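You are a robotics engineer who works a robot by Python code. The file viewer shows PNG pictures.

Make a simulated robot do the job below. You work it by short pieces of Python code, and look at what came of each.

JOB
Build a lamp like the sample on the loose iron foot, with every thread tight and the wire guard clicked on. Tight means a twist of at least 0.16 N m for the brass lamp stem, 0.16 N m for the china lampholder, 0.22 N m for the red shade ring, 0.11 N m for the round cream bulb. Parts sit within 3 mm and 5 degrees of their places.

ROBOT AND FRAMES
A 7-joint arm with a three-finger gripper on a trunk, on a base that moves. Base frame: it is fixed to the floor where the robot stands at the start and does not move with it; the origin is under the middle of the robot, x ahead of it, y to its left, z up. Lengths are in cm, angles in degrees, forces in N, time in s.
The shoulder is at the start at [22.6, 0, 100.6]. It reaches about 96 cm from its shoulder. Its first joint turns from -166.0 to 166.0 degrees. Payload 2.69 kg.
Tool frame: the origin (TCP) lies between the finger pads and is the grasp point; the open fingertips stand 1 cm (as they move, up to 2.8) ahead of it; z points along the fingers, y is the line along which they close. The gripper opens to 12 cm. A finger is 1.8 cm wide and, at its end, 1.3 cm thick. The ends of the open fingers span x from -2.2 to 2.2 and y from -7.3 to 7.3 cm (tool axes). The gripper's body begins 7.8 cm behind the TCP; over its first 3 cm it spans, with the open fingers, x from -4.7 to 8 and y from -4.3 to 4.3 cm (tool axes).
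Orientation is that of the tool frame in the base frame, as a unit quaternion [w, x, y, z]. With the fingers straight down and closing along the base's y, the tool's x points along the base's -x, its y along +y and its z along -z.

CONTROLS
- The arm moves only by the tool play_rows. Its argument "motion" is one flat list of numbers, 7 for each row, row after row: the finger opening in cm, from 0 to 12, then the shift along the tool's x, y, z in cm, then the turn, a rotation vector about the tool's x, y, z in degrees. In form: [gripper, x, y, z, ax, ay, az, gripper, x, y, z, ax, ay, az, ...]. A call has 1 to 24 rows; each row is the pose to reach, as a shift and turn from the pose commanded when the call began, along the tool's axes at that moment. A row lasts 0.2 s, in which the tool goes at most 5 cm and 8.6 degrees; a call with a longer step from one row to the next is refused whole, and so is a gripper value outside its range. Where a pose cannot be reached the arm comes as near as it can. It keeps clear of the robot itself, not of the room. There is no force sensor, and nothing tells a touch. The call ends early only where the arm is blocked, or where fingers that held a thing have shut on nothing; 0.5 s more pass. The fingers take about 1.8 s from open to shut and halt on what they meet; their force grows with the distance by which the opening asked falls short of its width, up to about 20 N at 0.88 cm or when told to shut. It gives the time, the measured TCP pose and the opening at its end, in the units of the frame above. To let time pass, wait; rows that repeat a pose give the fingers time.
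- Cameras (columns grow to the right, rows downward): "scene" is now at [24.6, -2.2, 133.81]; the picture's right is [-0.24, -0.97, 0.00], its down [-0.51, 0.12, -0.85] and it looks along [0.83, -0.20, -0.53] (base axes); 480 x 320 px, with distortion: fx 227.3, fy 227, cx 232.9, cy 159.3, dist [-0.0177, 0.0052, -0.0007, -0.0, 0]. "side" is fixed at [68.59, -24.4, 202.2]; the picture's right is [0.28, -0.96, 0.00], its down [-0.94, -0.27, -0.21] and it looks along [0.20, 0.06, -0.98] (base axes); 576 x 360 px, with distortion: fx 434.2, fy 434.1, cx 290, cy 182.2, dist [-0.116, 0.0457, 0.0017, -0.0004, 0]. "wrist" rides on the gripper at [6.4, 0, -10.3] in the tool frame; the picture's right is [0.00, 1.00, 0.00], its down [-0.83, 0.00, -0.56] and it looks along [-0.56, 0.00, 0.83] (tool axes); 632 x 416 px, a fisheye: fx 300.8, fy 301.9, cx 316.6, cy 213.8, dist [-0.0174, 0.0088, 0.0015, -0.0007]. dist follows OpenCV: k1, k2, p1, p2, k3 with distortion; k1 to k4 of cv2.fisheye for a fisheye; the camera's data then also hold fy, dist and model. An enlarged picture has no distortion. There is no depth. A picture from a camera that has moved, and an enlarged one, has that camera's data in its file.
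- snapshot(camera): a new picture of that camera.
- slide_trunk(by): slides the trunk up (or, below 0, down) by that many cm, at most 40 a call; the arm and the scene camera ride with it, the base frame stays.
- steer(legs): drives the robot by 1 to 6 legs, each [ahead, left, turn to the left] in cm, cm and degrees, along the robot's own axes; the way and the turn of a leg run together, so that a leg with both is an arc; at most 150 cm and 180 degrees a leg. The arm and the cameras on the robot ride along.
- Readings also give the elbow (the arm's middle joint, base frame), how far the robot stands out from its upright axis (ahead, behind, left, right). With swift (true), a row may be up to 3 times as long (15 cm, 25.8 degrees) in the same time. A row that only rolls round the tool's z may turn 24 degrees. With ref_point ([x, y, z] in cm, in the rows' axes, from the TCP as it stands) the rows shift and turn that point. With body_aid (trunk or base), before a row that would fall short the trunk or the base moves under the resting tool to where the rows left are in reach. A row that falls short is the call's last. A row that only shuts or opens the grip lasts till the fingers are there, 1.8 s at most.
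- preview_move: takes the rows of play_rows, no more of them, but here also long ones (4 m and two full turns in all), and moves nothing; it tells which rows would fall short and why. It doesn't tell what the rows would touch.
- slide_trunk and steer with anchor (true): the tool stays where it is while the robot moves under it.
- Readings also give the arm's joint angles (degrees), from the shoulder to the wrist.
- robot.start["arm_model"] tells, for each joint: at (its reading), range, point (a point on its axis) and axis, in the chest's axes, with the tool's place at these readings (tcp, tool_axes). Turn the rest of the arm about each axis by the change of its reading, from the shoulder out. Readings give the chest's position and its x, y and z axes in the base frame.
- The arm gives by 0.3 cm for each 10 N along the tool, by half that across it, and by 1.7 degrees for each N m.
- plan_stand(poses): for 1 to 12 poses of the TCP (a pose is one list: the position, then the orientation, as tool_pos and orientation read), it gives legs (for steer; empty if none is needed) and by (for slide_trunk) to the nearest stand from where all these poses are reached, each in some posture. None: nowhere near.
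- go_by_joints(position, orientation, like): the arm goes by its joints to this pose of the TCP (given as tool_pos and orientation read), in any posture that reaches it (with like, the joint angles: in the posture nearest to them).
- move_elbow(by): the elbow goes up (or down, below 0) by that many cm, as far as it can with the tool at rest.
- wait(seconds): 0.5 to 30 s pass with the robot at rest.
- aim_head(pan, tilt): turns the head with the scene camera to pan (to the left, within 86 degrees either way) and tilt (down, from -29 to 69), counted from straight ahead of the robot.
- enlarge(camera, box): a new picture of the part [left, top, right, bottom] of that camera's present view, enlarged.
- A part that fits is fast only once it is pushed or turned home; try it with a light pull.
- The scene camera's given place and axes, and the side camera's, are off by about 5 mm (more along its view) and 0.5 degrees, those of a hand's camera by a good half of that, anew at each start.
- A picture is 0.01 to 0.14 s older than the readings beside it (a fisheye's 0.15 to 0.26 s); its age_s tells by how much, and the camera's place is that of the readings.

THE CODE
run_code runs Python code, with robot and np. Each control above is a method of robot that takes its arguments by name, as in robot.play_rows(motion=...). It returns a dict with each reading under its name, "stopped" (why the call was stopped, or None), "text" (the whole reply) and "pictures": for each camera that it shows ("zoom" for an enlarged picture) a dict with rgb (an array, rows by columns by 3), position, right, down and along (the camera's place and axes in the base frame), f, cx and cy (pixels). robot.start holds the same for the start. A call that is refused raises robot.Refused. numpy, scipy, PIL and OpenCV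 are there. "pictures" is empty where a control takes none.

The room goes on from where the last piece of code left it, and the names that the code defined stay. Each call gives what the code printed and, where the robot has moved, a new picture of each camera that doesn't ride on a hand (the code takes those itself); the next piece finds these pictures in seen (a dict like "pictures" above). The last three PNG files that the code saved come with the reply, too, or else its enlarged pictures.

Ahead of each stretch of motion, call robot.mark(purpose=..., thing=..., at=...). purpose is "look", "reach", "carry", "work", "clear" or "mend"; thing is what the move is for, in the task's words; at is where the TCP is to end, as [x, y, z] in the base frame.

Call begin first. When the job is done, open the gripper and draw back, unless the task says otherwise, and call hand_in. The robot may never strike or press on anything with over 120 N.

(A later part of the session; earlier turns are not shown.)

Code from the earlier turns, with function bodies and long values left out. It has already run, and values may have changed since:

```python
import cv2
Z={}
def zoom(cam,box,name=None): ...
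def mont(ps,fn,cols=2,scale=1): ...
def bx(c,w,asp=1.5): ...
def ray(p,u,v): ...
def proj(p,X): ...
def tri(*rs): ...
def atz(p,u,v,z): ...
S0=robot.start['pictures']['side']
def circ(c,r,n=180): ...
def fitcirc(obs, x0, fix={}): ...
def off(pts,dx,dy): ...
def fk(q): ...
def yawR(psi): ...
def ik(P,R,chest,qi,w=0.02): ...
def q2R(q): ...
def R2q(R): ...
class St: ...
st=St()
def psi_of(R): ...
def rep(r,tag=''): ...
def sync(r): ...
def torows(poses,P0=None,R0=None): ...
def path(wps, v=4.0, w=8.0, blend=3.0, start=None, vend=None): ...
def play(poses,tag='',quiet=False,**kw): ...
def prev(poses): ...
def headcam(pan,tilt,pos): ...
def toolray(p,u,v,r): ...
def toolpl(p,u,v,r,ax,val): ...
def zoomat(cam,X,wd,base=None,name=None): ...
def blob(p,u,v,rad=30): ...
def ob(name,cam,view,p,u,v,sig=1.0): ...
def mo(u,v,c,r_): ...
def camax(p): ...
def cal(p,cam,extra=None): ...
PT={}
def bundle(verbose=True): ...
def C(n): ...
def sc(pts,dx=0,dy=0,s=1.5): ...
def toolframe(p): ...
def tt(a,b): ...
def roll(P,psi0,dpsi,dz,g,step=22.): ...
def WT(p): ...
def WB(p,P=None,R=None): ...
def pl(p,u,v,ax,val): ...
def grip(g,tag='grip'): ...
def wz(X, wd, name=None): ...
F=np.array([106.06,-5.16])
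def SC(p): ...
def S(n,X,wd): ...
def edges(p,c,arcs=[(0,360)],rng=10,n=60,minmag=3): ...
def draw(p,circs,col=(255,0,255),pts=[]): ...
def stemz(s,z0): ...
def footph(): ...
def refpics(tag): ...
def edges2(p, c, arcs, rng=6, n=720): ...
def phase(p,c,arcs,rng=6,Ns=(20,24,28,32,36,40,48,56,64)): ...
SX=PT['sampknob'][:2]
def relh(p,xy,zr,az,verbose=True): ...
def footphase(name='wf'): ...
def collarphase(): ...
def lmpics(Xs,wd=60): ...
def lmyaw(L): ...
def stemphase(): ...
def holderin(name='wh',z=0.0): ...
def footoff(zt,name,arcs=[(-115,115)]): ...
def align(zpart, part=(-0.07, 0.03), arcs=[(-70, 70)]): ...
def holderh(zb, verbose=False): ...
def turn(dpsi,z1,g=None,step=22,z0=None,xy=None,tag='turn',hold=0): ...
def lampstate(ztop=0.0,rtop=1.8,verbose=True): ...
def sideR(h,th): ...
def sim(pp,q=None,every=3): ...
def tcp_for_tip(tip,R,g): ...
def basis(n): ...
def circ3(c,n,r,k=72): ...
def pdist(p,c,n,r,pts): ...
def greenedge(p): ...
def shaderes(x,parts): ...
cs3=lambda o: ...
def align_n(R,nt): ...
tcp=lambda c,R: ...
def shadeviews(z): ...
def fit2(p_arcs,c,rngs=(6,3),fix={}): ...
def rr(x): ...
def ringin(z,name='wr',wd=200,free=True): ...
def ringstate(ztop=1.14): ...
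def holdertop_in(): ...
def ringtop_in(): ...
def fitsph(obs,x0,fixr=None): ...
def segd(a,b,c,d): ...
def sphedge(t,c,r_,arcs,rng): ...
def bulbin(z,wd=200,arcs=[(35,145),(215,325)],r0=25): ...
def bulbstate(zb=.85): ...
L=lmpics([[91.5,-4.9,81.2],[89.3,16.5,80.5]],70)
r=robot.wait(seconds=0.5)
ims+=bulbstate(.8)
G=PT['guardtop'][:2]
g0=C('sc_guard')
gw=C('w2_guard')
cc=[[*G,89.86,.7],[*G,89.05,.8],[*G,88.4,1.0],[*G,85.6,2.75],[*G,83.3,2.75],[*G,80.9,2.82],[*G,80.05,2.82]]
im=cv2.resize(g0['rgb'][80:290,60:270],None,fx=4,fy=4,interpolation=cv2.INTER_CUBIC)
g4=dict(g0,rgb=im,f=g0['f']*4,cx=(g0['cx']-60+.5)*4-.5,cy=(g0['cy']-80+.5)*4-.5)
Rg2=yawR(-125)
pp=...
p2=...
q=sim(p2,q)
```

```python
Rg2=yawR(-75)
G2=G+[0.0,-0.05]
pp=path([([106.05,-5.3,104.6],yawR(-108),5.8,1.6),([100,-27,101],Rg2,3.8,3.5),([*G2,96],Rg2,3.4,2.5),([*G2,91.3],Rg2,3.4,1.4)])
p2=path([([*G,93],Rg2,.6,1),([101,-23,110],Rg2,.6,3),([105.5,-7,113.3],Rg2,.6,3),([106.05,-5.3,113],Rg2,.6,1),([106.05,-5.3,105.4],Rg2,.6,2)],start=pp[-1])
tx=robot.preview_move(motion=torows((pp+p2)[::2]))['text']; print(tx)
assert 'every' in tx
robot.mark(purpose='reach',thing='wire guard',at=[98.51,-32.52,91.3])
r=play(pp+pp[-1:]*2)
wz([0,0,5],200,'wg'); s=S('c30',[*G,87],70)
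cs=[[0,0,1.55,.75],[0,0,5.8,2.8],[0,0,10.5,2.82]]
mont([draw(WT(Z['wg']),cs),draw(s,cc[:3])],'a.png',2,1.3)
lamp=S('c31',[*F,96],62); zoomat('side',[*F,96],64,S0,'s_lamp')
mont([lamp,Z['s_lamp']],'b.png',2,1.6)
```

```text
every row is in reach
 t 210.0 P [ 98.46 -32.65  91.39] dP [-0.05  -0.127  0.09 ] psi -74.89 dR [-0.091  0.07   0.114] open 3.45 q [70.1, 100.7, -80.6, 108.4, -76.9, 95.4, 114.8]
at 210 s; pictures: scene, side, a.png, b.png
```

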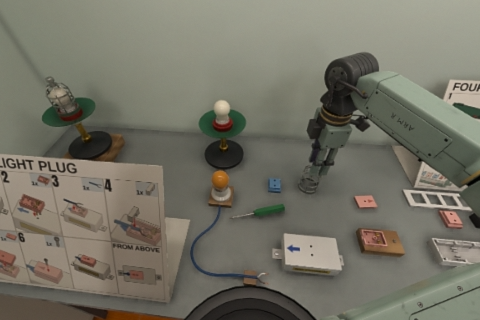

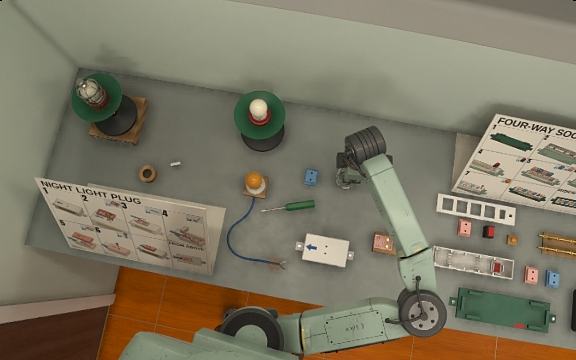

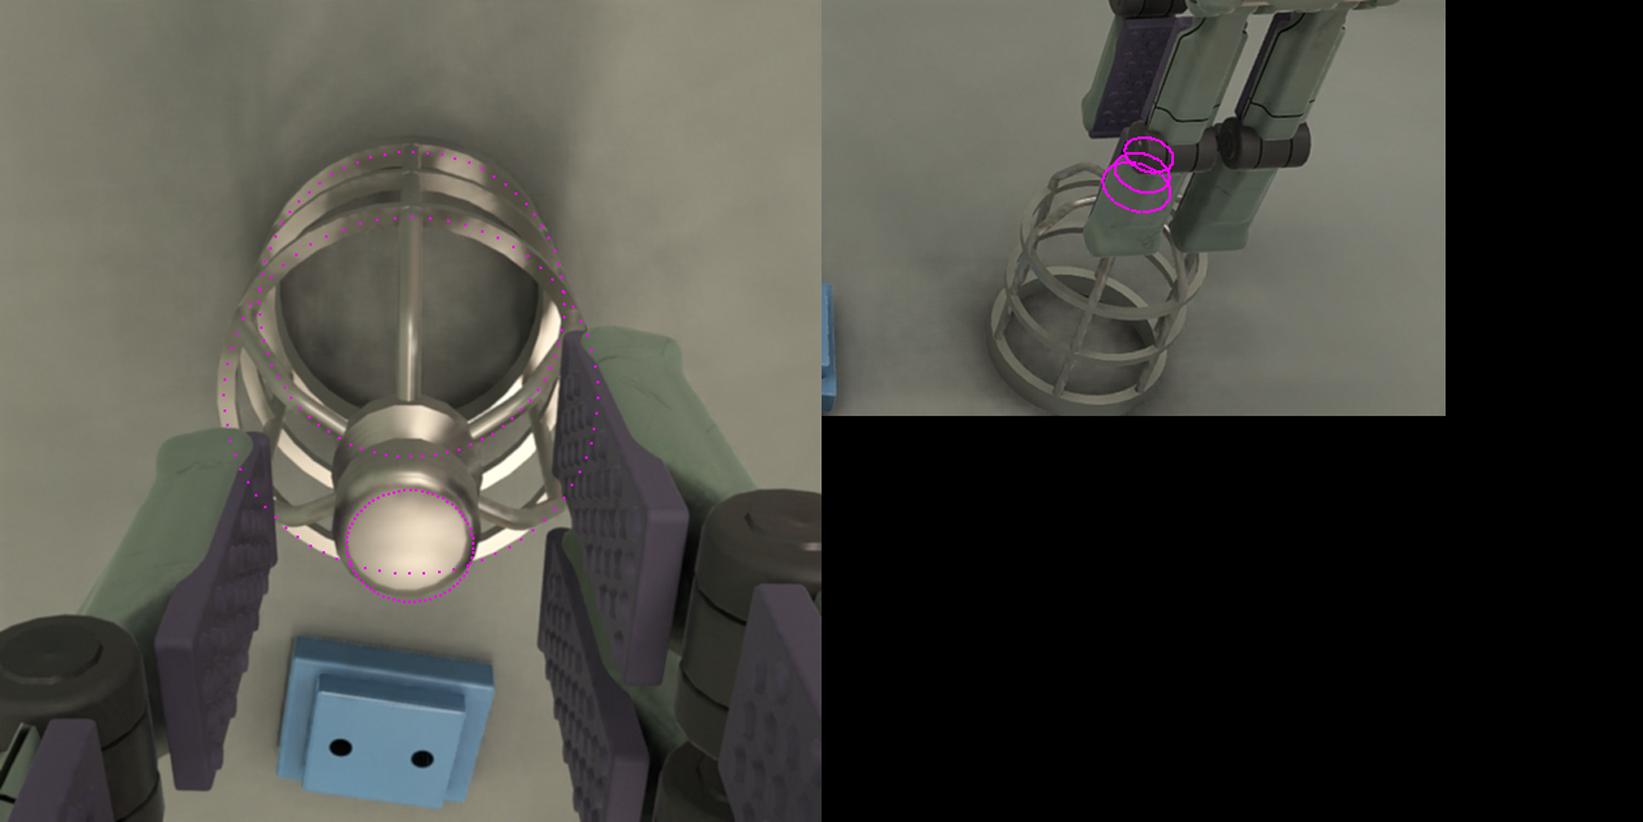

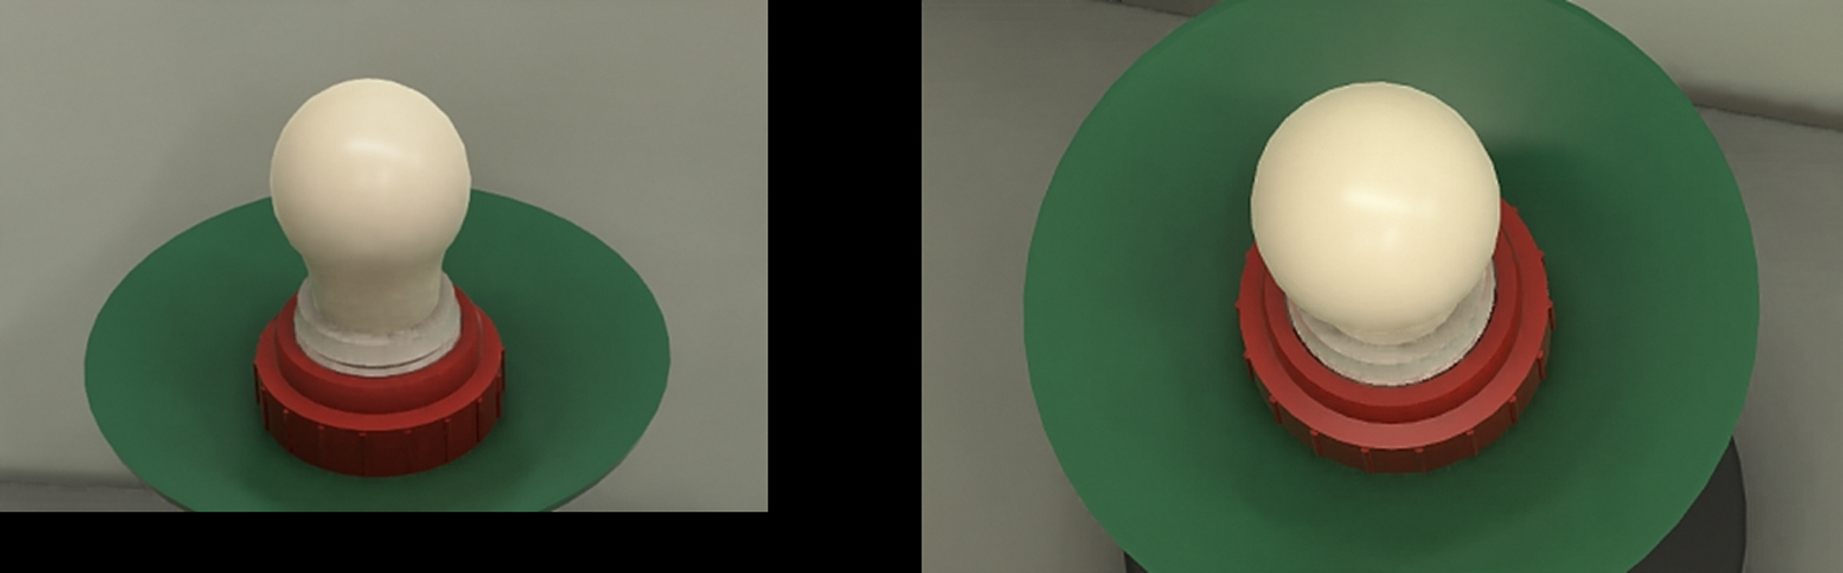

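```python
sl=C('s_lamp')
LR,rm,_=fit2([(sl,[(130,260)]),(lamp,[(125,265)])],[106.01,-5.26,94.04,2.83],(4,3)); print('ring shoulder',LR,rm)
e1=sphedge(lamp,[106.01,-5.26,98.65],2.24,[(10,170)],6); e2=sphedge(sl,[106.01,-5.26,98.65],2.24,[(0,180)],6); print('bulb',fitsph([(lamp,e1),(sl,e2)],np.array([106.01,-5.26,98.65,2.24])))
r=grip(0.5)
wz([0,0,5],200,'wg1')
robot.mark(purpose='carry',thing='wire guard',at=[106.03,-5.3,105.4])
r=play([(st.P+[0,0,dz],st.R,0.5) for dz in (0.15,0.5,1.0,1.5)])
wz([0,0,5],200,'wg2'); s=S('c30',[*G,86],70)
mont([draw(WT(Z['wg1']),cs),draw(WT(Z['wg2']),cs),s],'a.png',3)
```

```text
ring shoulder [106.019  -5.256  93.979   2.898] 0.01
bulb (array([105.978,  -5.271,  98.734,   2.233]), 0.01900182553598012)
grip t 211.0 P [ 98.47 -32.65  91.37] dP [-0.04  -0.127  0.07 ] psi -74.89 dR [-0.091  0.07   0.114] open 1.72 q [70.1, 100.7, -80.6, 108.4, -76.9, 95.4, 114.8] 
 t 212.2 P [ 98.52 -32.53  92.99] dP [ 0.01  -0.007  0.19 ] psi -74.89 dR [-0.091  0.07   0.114] open 1.72 q [70.0, 101.8, -79.3, 107.7, -75.5, 96.4, 114.6]
at 212 s; pictures: scene, side, a.png
```

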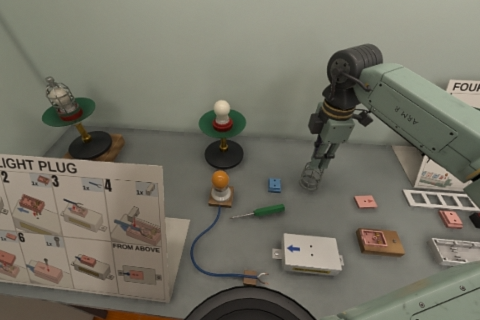

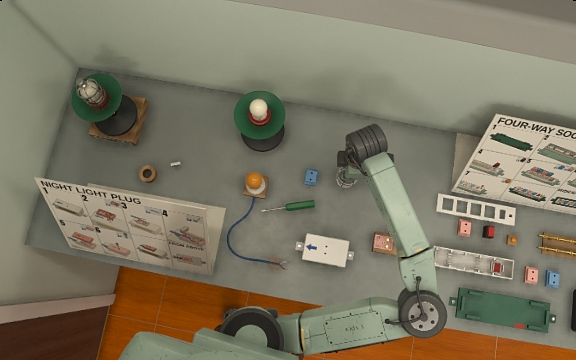

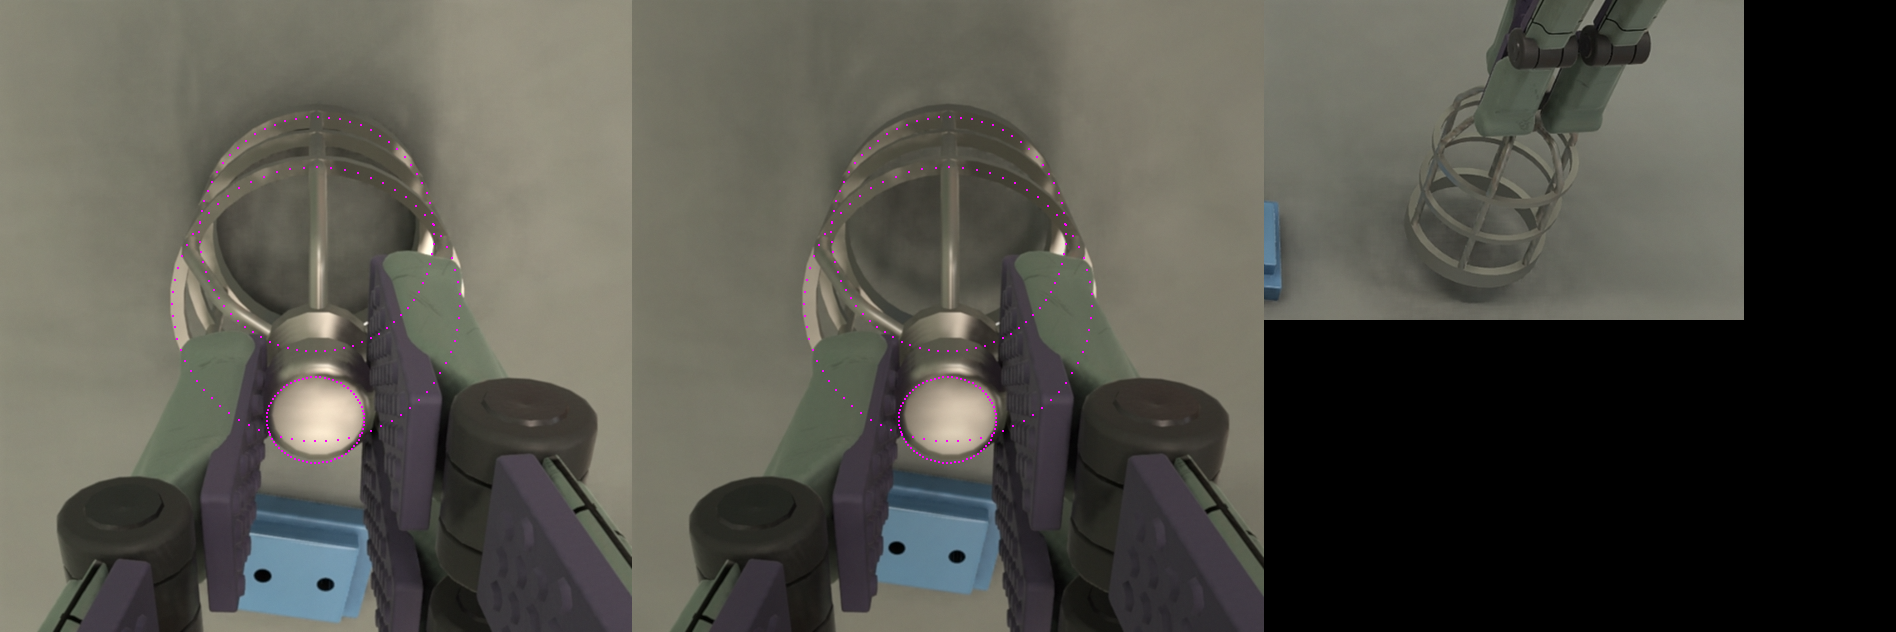

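```python
A=np.array([106.0,-5.22])
pp=path([([99,-30.5,100],Rg2,.5,2.0),([101,-22,110.5],Rg2,.5,2.6),([104,-11.5,113.3],Rg2,.5,2.6),([105.9,-5.6,113.3],Rg2,.5,1.8),([*A,111.6],Rg2,.5,0.8)])
prev(pp)
r=play(pp); r=robot.wait(seconds=0.5); rep(r); print(r['text'])
def guardviews(zb):
    wz([0,0,11],150,'wg'); s=S('c32',[*F,zb+1.5],62); zoomat('side',[*F,zb+1],56,S0,'s_x'); return WB(Z['wg'],np.array(st.last['tool_pos'])),s,C('s_x')
tw,s,sd=guardviews(100.3)
LX=[106.02,-5.26]
cc=[[*LX,100.3,2.85],[*LX,101.15,2.85]]
mont([draw(WT(Z['wg']),cs),draw(s,cc),draw(sd,cc)],'a.png',3)
mont([s,sd],'b.png',2,1.7)
```

```text
every row is in reach
 t 216.6 P [106.1  -5.3 111.6] dP [ 0.1  -0.08  0.  ] psi -74.89 dR [-0.021  0.161  0.114] open 1.72 q [23.7, 120.7, -80.7, 69.1, -63.2, 108.3, 127.4] 
 t 217.1 P [106.1   -5.31 111.6 ] dP [ 0.1  -0.09  0.  ] psi -74.89 dR [-0.021  0.161  0.114] open 1.72 q [23.7, 120.7, -80.7, 69.0, -63.2, 108.3, 127.4] 
time_s: 217.1
tool_pos: [106.1, -5.31, 111.6]
orientation: [0.001, 0.794, -0.608, -0.001]
opening: 1.72
joint angles: [23.7, 120.7, -80.7, 69.0, -63.2, 108.3, 127.4]
elbow: [83.18, -30.06, 122.37]
trunk travel left (down, up): [-61.3, 0.1]
robot x, y, heading: [30.99, -20.75, 0.0]
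stands out: [80.3, 30.6, 30.6, 30.6]
chest position: [43.59, -20.96, 103.48]
chest axes: [[1.0, 0.0015, 0.0], [-0.0015, 1.0, 0.0], [0.0, 0.0, 1.0]]
head pan, tilt: [12.1, 47.0]
at 217 s; pictures: scene, side, a.png, b.png
```

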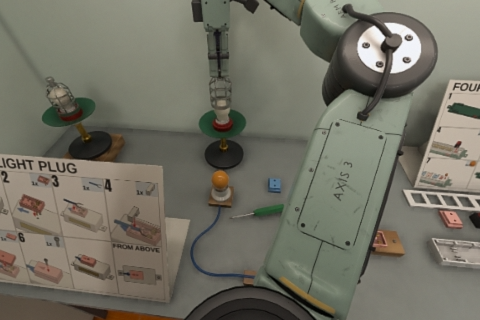

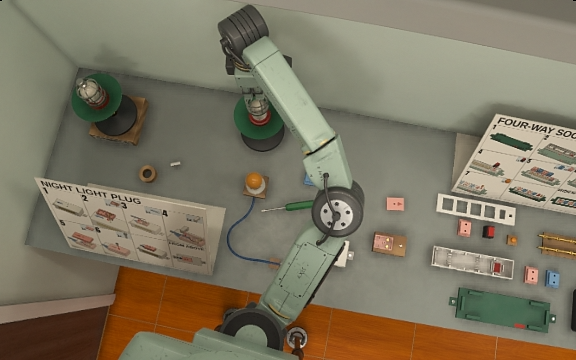

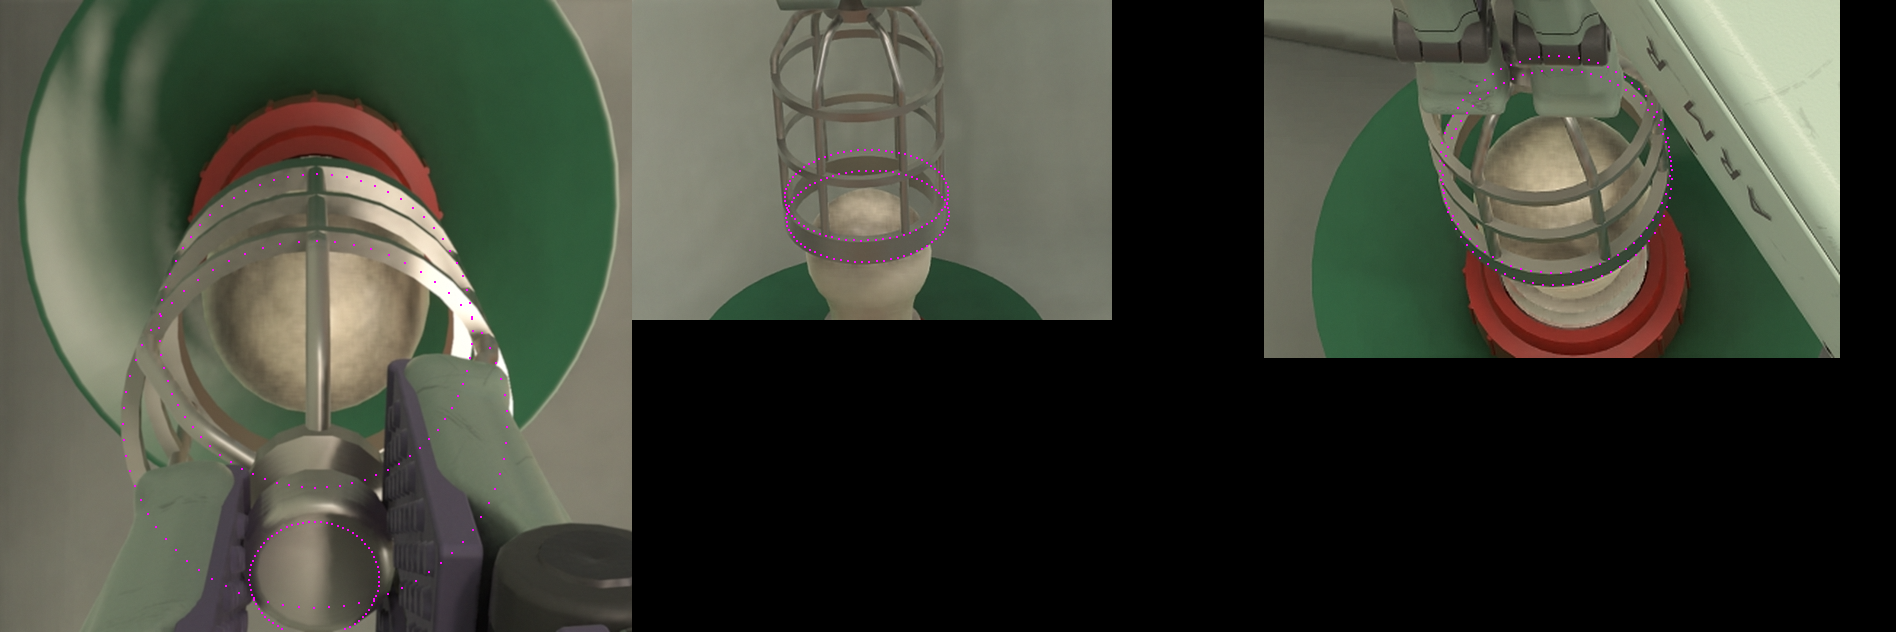

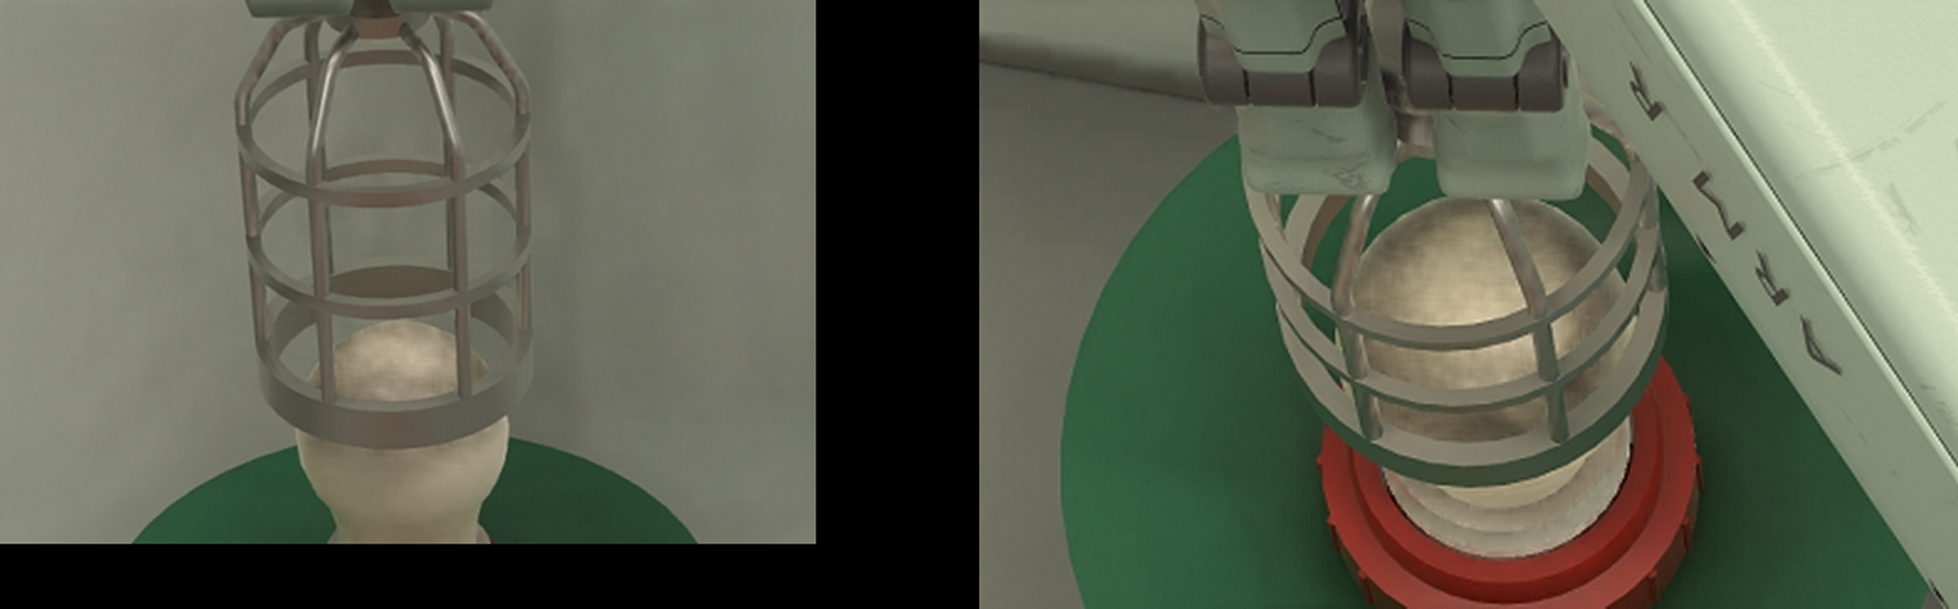

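```python
h,rm,o=fit2([(sd,[(150,250)]),(s,[(150,240)])],[106.02,-5.22,100.3,2.82],(4,3)); print(h,rm)
A=A+[0.0,-0.04]
r=play([(np.array([*A,z]),Rg2,.5) for z in (111.2,110.6,110.0,109.3,108.5,107.7,107.0,106.6,106.45,106.45,106.45)])
tw,s,sd=guardviews(95.15)
h,rm,o=fit2([(sd,[(150,250)]),(s,[(140,250)])],[106.02,-5.26,95.15,2.82],(4,3)); print('guard bottom',h,rm)
h2,rm,o2=fit2([(sd,[(155,240)]),(s,[(140,250)])],[106.02,-5.26,93.98,2.88],(3,3)); print('ring shoulder',h2,rm)
mont([draw(WT(Z['wg']),cs),draw(s,[],pts=o[1][1]+o2[1][1]),draw(sd,[],pts=o[0][1]+o2[0][1])],'a.png',3)
```

```text
[106.281  -4.7   100.263   3.444] 0.015
 t 219.4 P [106.07  -5.31 106.52] dP [ 0.07 -0.05  0.07] psi -74.89 dR [-0.021  0.161  0.114] open 1.72 q [26.5, 117.2, -82.1, 76.5, -64.6, 103.1, 130.0] 
guard bottom [105.971  -5.277  95.034   2.799] 0.006
ring shoulder [106.009  -5.256  93.973   2.896] 0.009
at 219 s; pictures: scene, side, a.png
```

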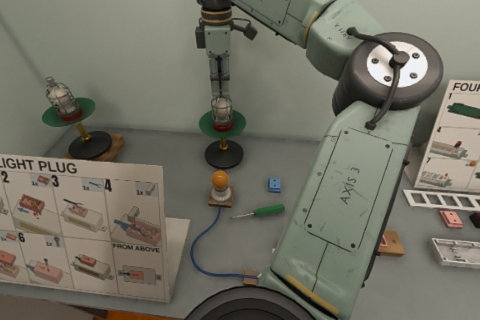

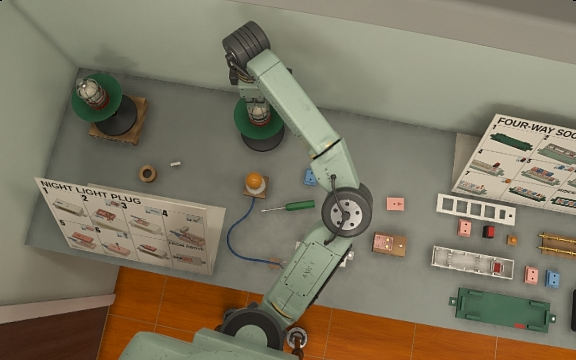

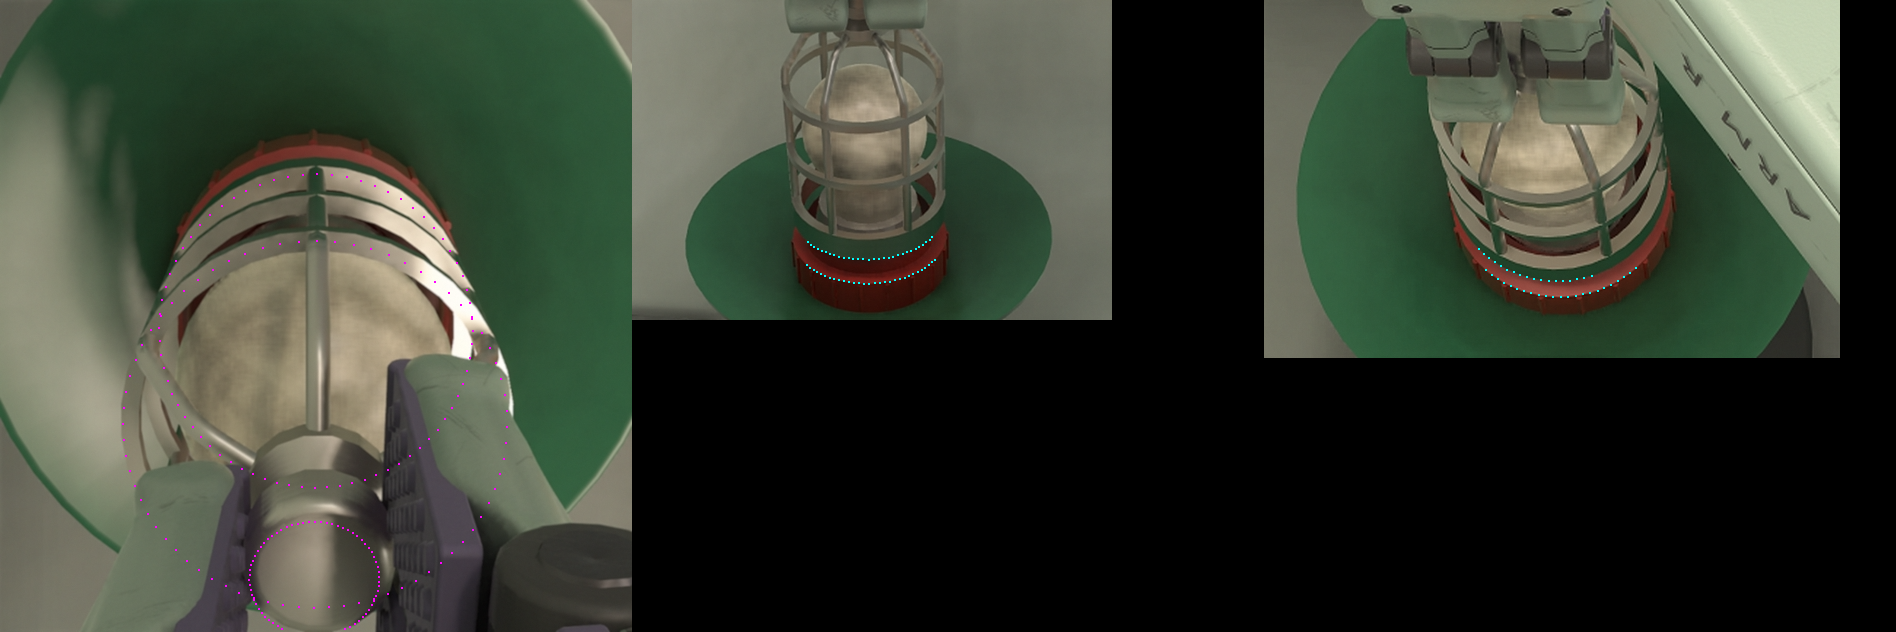

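```python
robot.mark(purpose='work',thing='wire guard',at=[106.02,-5.25,105.4])
A=A+[0.02,0.01]
r=play([(np.array([*A,z]),Rg2,.5) for z in (106.2,105.95,105.7,105.45,105.2,104.95,104.95,104.95)])
def gapview():
    wz([0,0,11],150,'wg'); s=S('c33',[*F,94.5],30); return [draw(WT(Z['wg']),cs),cv2.resize(s['rgb'],None,fx=1.9,fy=1.9,interpolation=cv2.INTER_CUBIC)]
ims=gapview()
a=S('cs1',[*SX,98.3],36)
mont(ims,'a.png',2); mont([a],'b.png',1,1.9)
```

```text
t 221.1 P [106.09  -5.29 105.53] dP [ 0.07 -0.04  0.58] psi -74.89 dR [0.    0.    0.114] open 1.72 q [26.9, 116.5, -82.5, 77.9, -65.1, 101.9, 130.4]
at 221 s; pictures: scene, side, a.png, b.png
```

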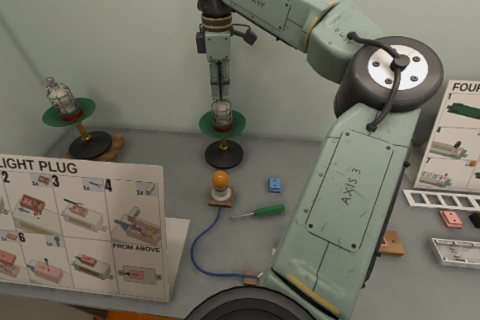

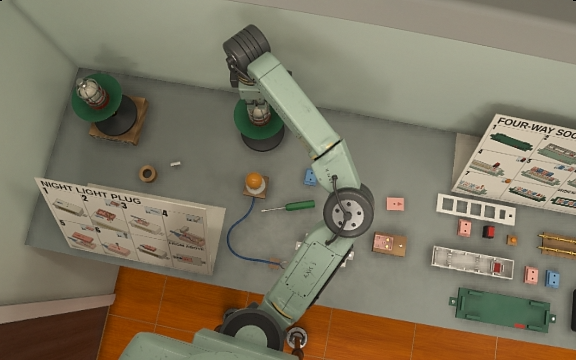

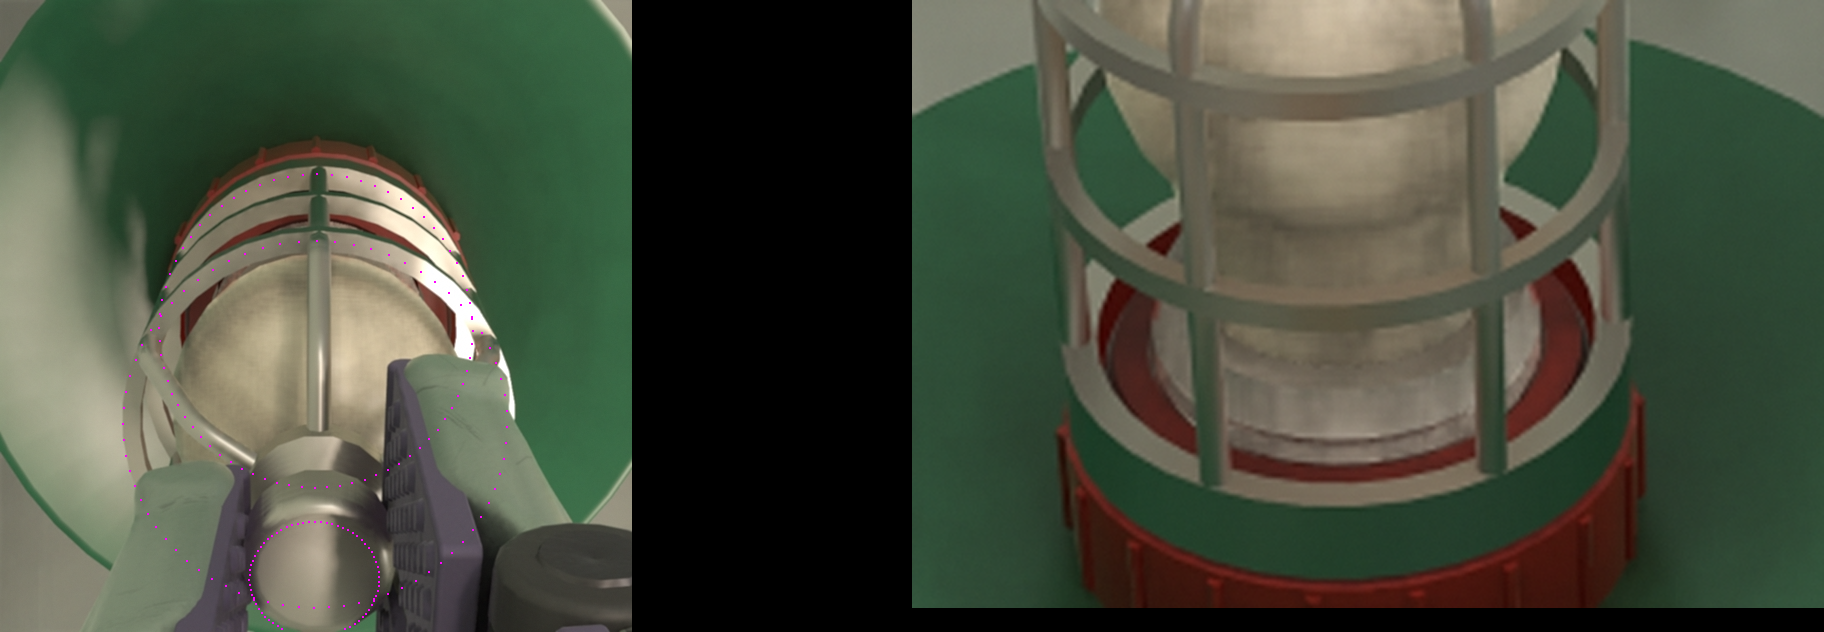

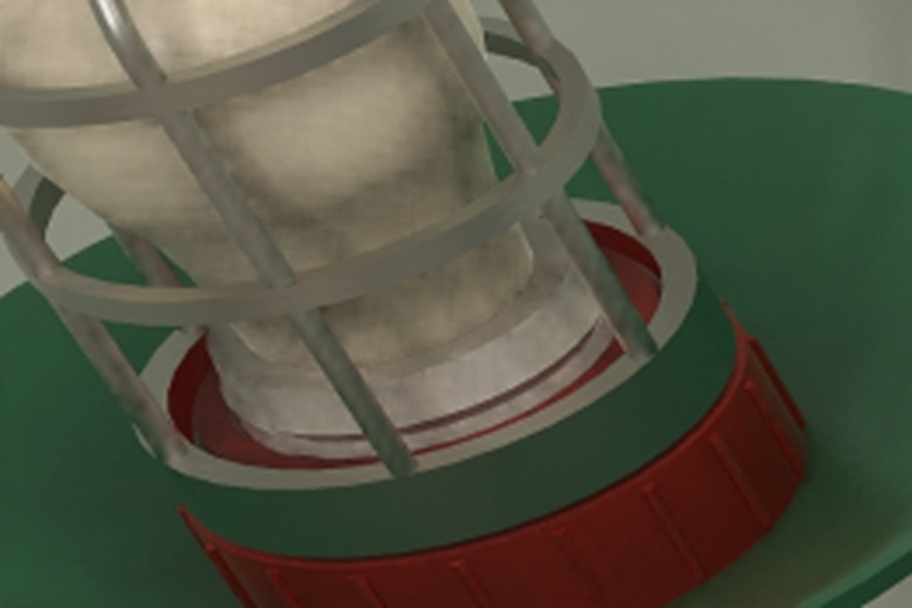

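```python
before=Z['c33']
r=play([(np.array([*A,z]),Rg2,.5) for z in (105.25,105.5,105.66,105.66,105.66,105.66)])
ims=gapview()
def col(p):
    im=p['rgb'].astype(float)[:,215:235].mean(1); g=np.linalg.norm(np.diff(im,axis=0),axis=1); k=np.argsort(-g[200:])[:12]+200; return sorted(k.tolist())
print(col(before),col(Z['c33']))
mont(ims,'a.png',2)
```

```text
t 222.4 P [106.18  -5.38 105.53] dP [ 0.16 -0.13 -0.13] psi -74.89 dR [-0.112  0.23   0.114] open 1.72 q [26.8, 116.6, -82.6, 77.6, -64.9, 102.1, 130.3] 
[229, 230, 231, 234, 242, 243, 244, 252, 253, 254, 265, 266] [226, 227, 228, 230, 239, 240, 241, 248, 249, 261, 262, 306]
at 222 s; pictures: scene, side, a.png
```

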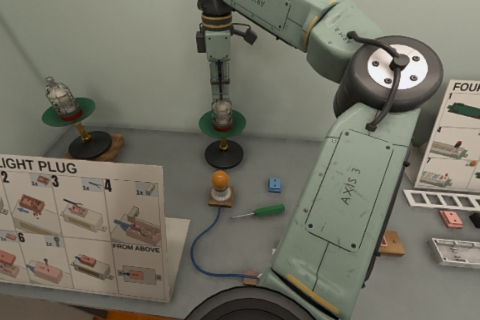

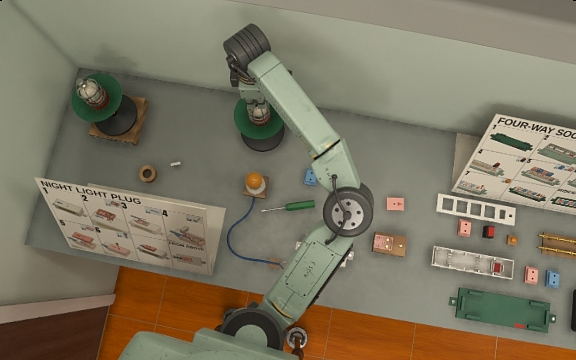

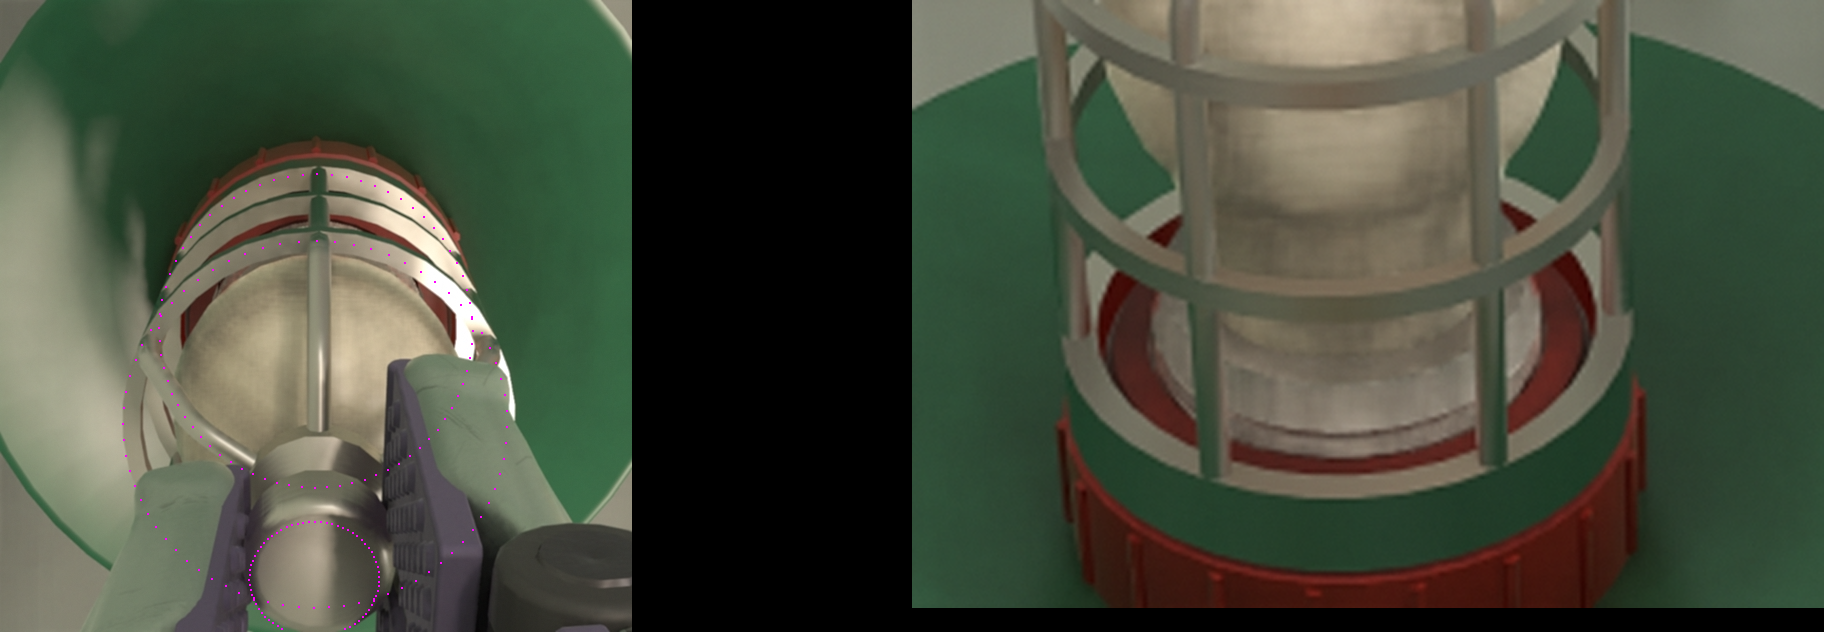

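```python
robot.mark(purpose='clear',thing='wire guard',at=[92,-27,108])
r=play([(np.array([*A,105.47]),Rg2,2.0),(np.array([*A,105.47]),Rg2,3.5),(np.array([*A,105.47]),Rg2,3.5)],'open')
if r['opening']<2.6: r=grip(3.5)
pp=path([([*A,109.5],Rg2,6,1.5),([92,-27,108],yawR(-95),12,3.2)])
r=play(pp+pp[-1:])
a=S('cf1',[*F,92],125); b=S('cf2',[*SX,96],140)
zoomat('side',[*F,96],70,S0,'s_f1'); zoomat('side',[*SX,100],70,S0,'s_f2')
mont([a,b,Z['s_f1'],Z['s_f2']],'a.png',2,1.6)
now=robot.snapshot(camera='side')['pictures']['side']
df=np.abs(now['rgb'].astype(int)-S0['rgb'].astype(int)).clip(0,85).astype(np.uint8)*3
mont([df],'b.png',1,2)
```

```text
open t 223.3 P [106.14  -5.38 105.58] dP [ 0.12 -0.13  0.11] psi -75.05 dR [-0.091  0.07  -0.046] open 3.48 q [26.8, 116.6, -82.6, 77.6, -64.9, 102.2, 130.3] 
 t 226.2 P [ 91.95 -26.94 108.28] dP [-0.05  0.06  0.28] psi -95.27 dR [-0.07   0.246 -0.268] open 12.0 q [71.7, 115.7, -63.1, 107.8, -56.1, 105.0, 142.3]
at 226 s; pictures: scene, side, a.png, b.png
```

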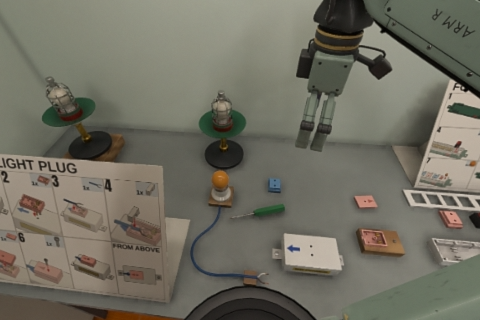

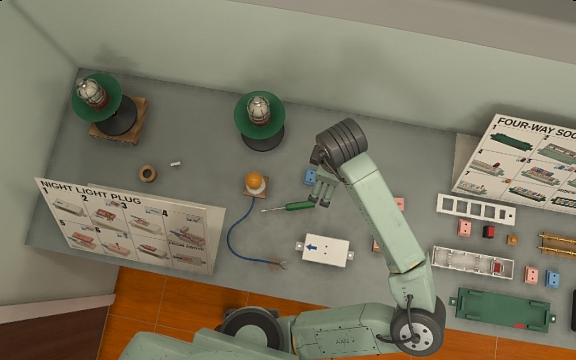

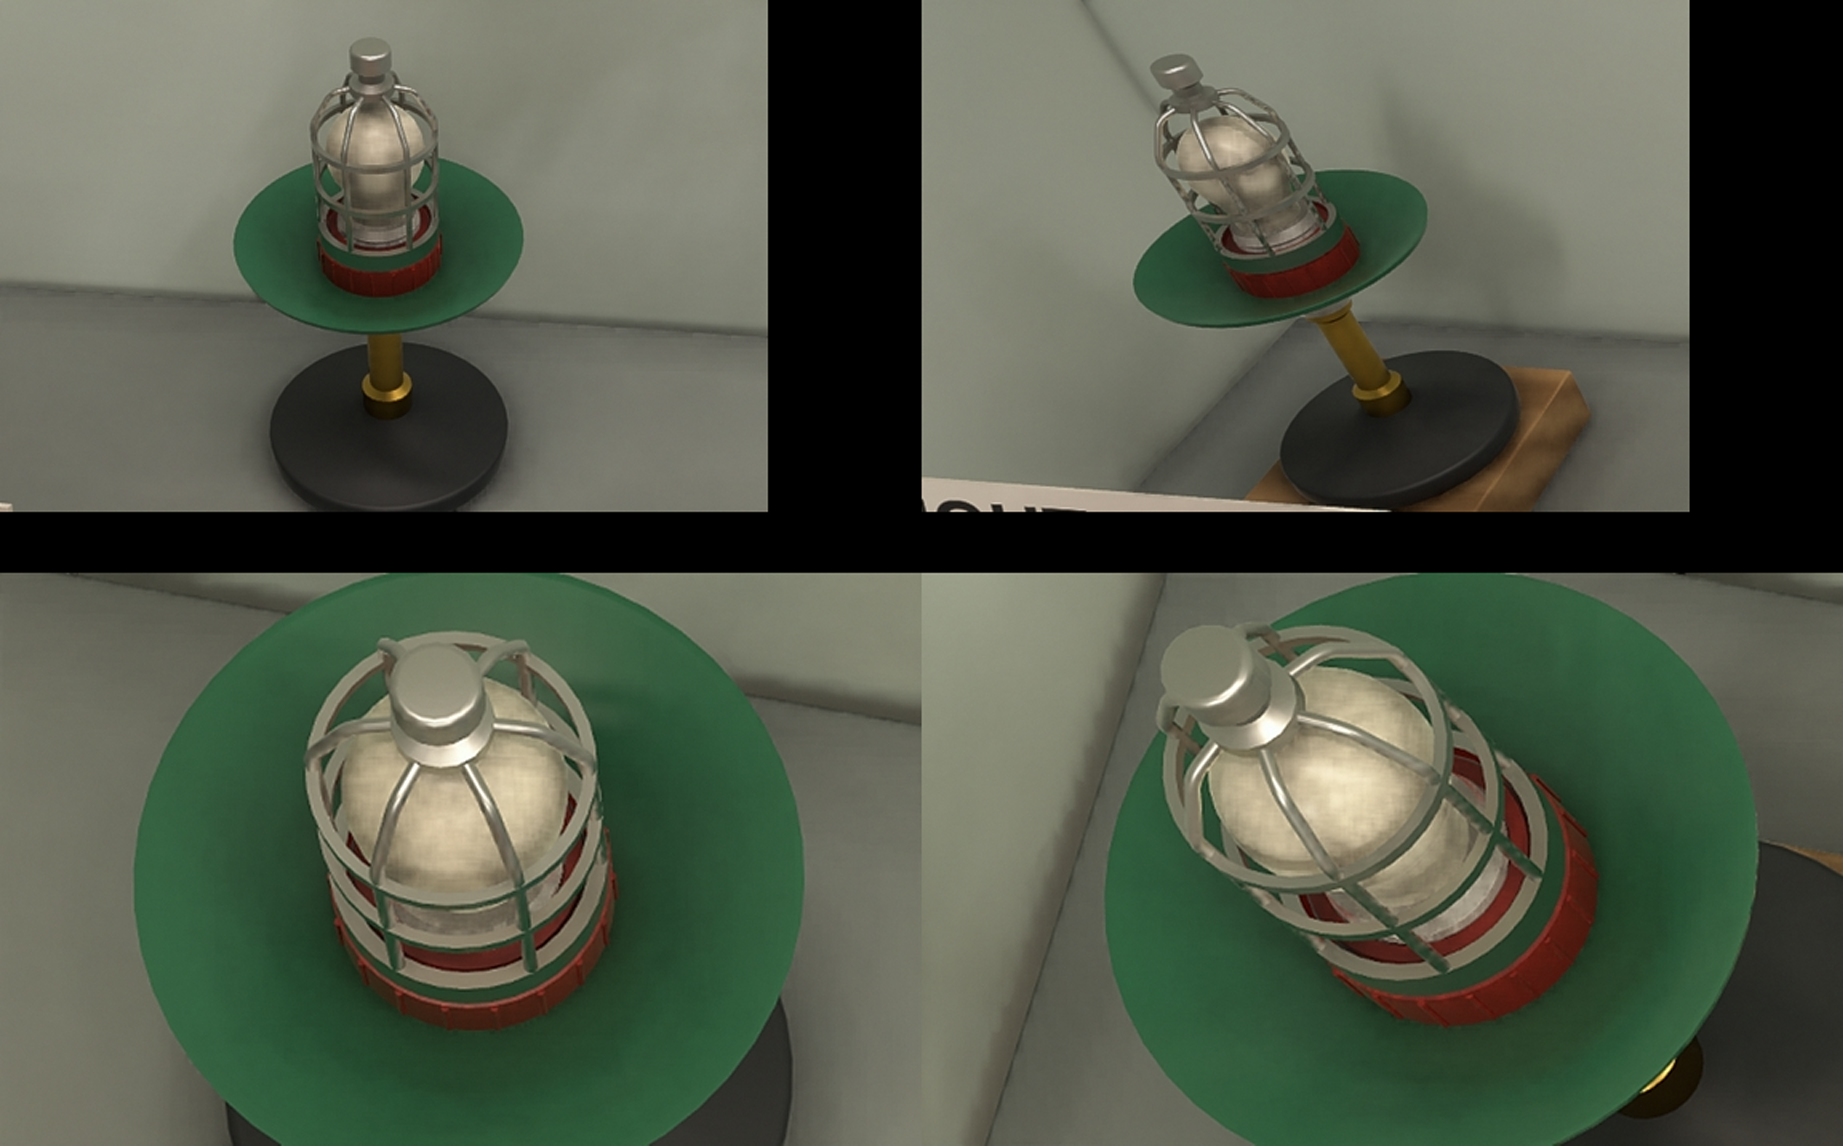

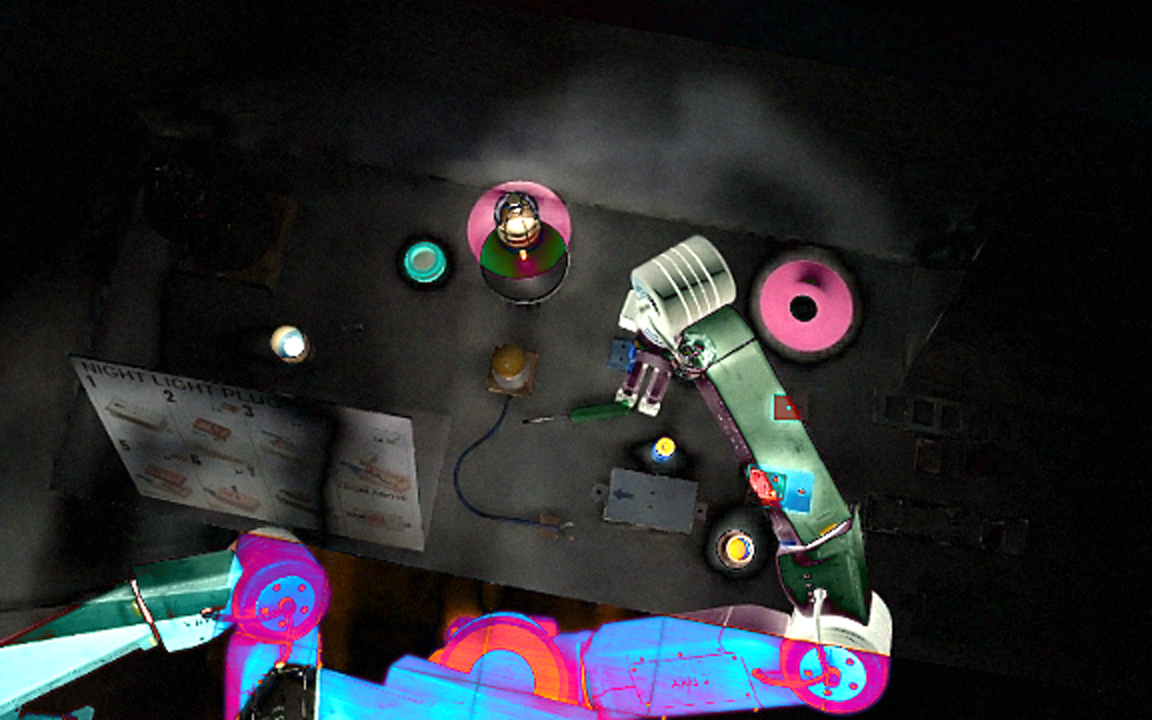

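```python
k1=tri(ray(a,370/1.6,46/1.6),ray(C('s_f1'),435/1.6,(681-572.8)/1.6))[0]
k2=tri(ray(b,(1172-921.6)/1.6,62/1.6),ray(C('s_f2'),(1206-921.6)/1.6,(665-572.8)/1.6))[0]
for n,k,zr,az,xy in [('mine',k1,81.5,15,F),('sample',k2,85.3,52.5,SX)]:
    p=S('cs',[*xy,zr+1],50); c=np.array([*xy,zr,6.43])
    for rng in (10,4):
        e=edges2(p,c,[(az-95,az-30),(az+30,az+95)],rng,120); c,rm=fitcirc([(p,e)],c,{3:6.43})
    print(n,'knob',k,'foot rim',c[:3],'height over rim %.2f'%(k[2]-c[2]),'lean deg %.2f'%np.degrees(np.linalg.norm(k[:2]-c[:2])/(k[2]-c[2])),'stem base %.2f'%relh(p,xy,zr,az,False)[0])
```

```text
mine knob [106.02  -5.27 103.96] foot rim [105.911  -5.314  81.512] height over rim 22.45 lean deg 0.30 stem base 2.81
sample knob [ 97.56  37.01 107.88] foot rim [97.64  37.115 85.275] height over rim 22.60 lean deg 0.33 stem base 2.78
at 226 s; pictures: 561_zoom.png, 562_zoom.png
```

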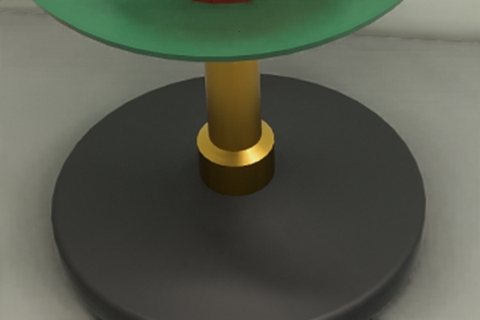

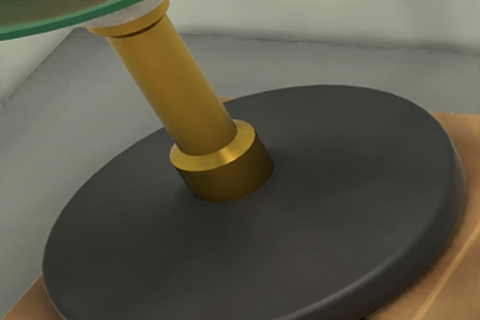

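Request:
hand_in()

```text
Handed in.
```

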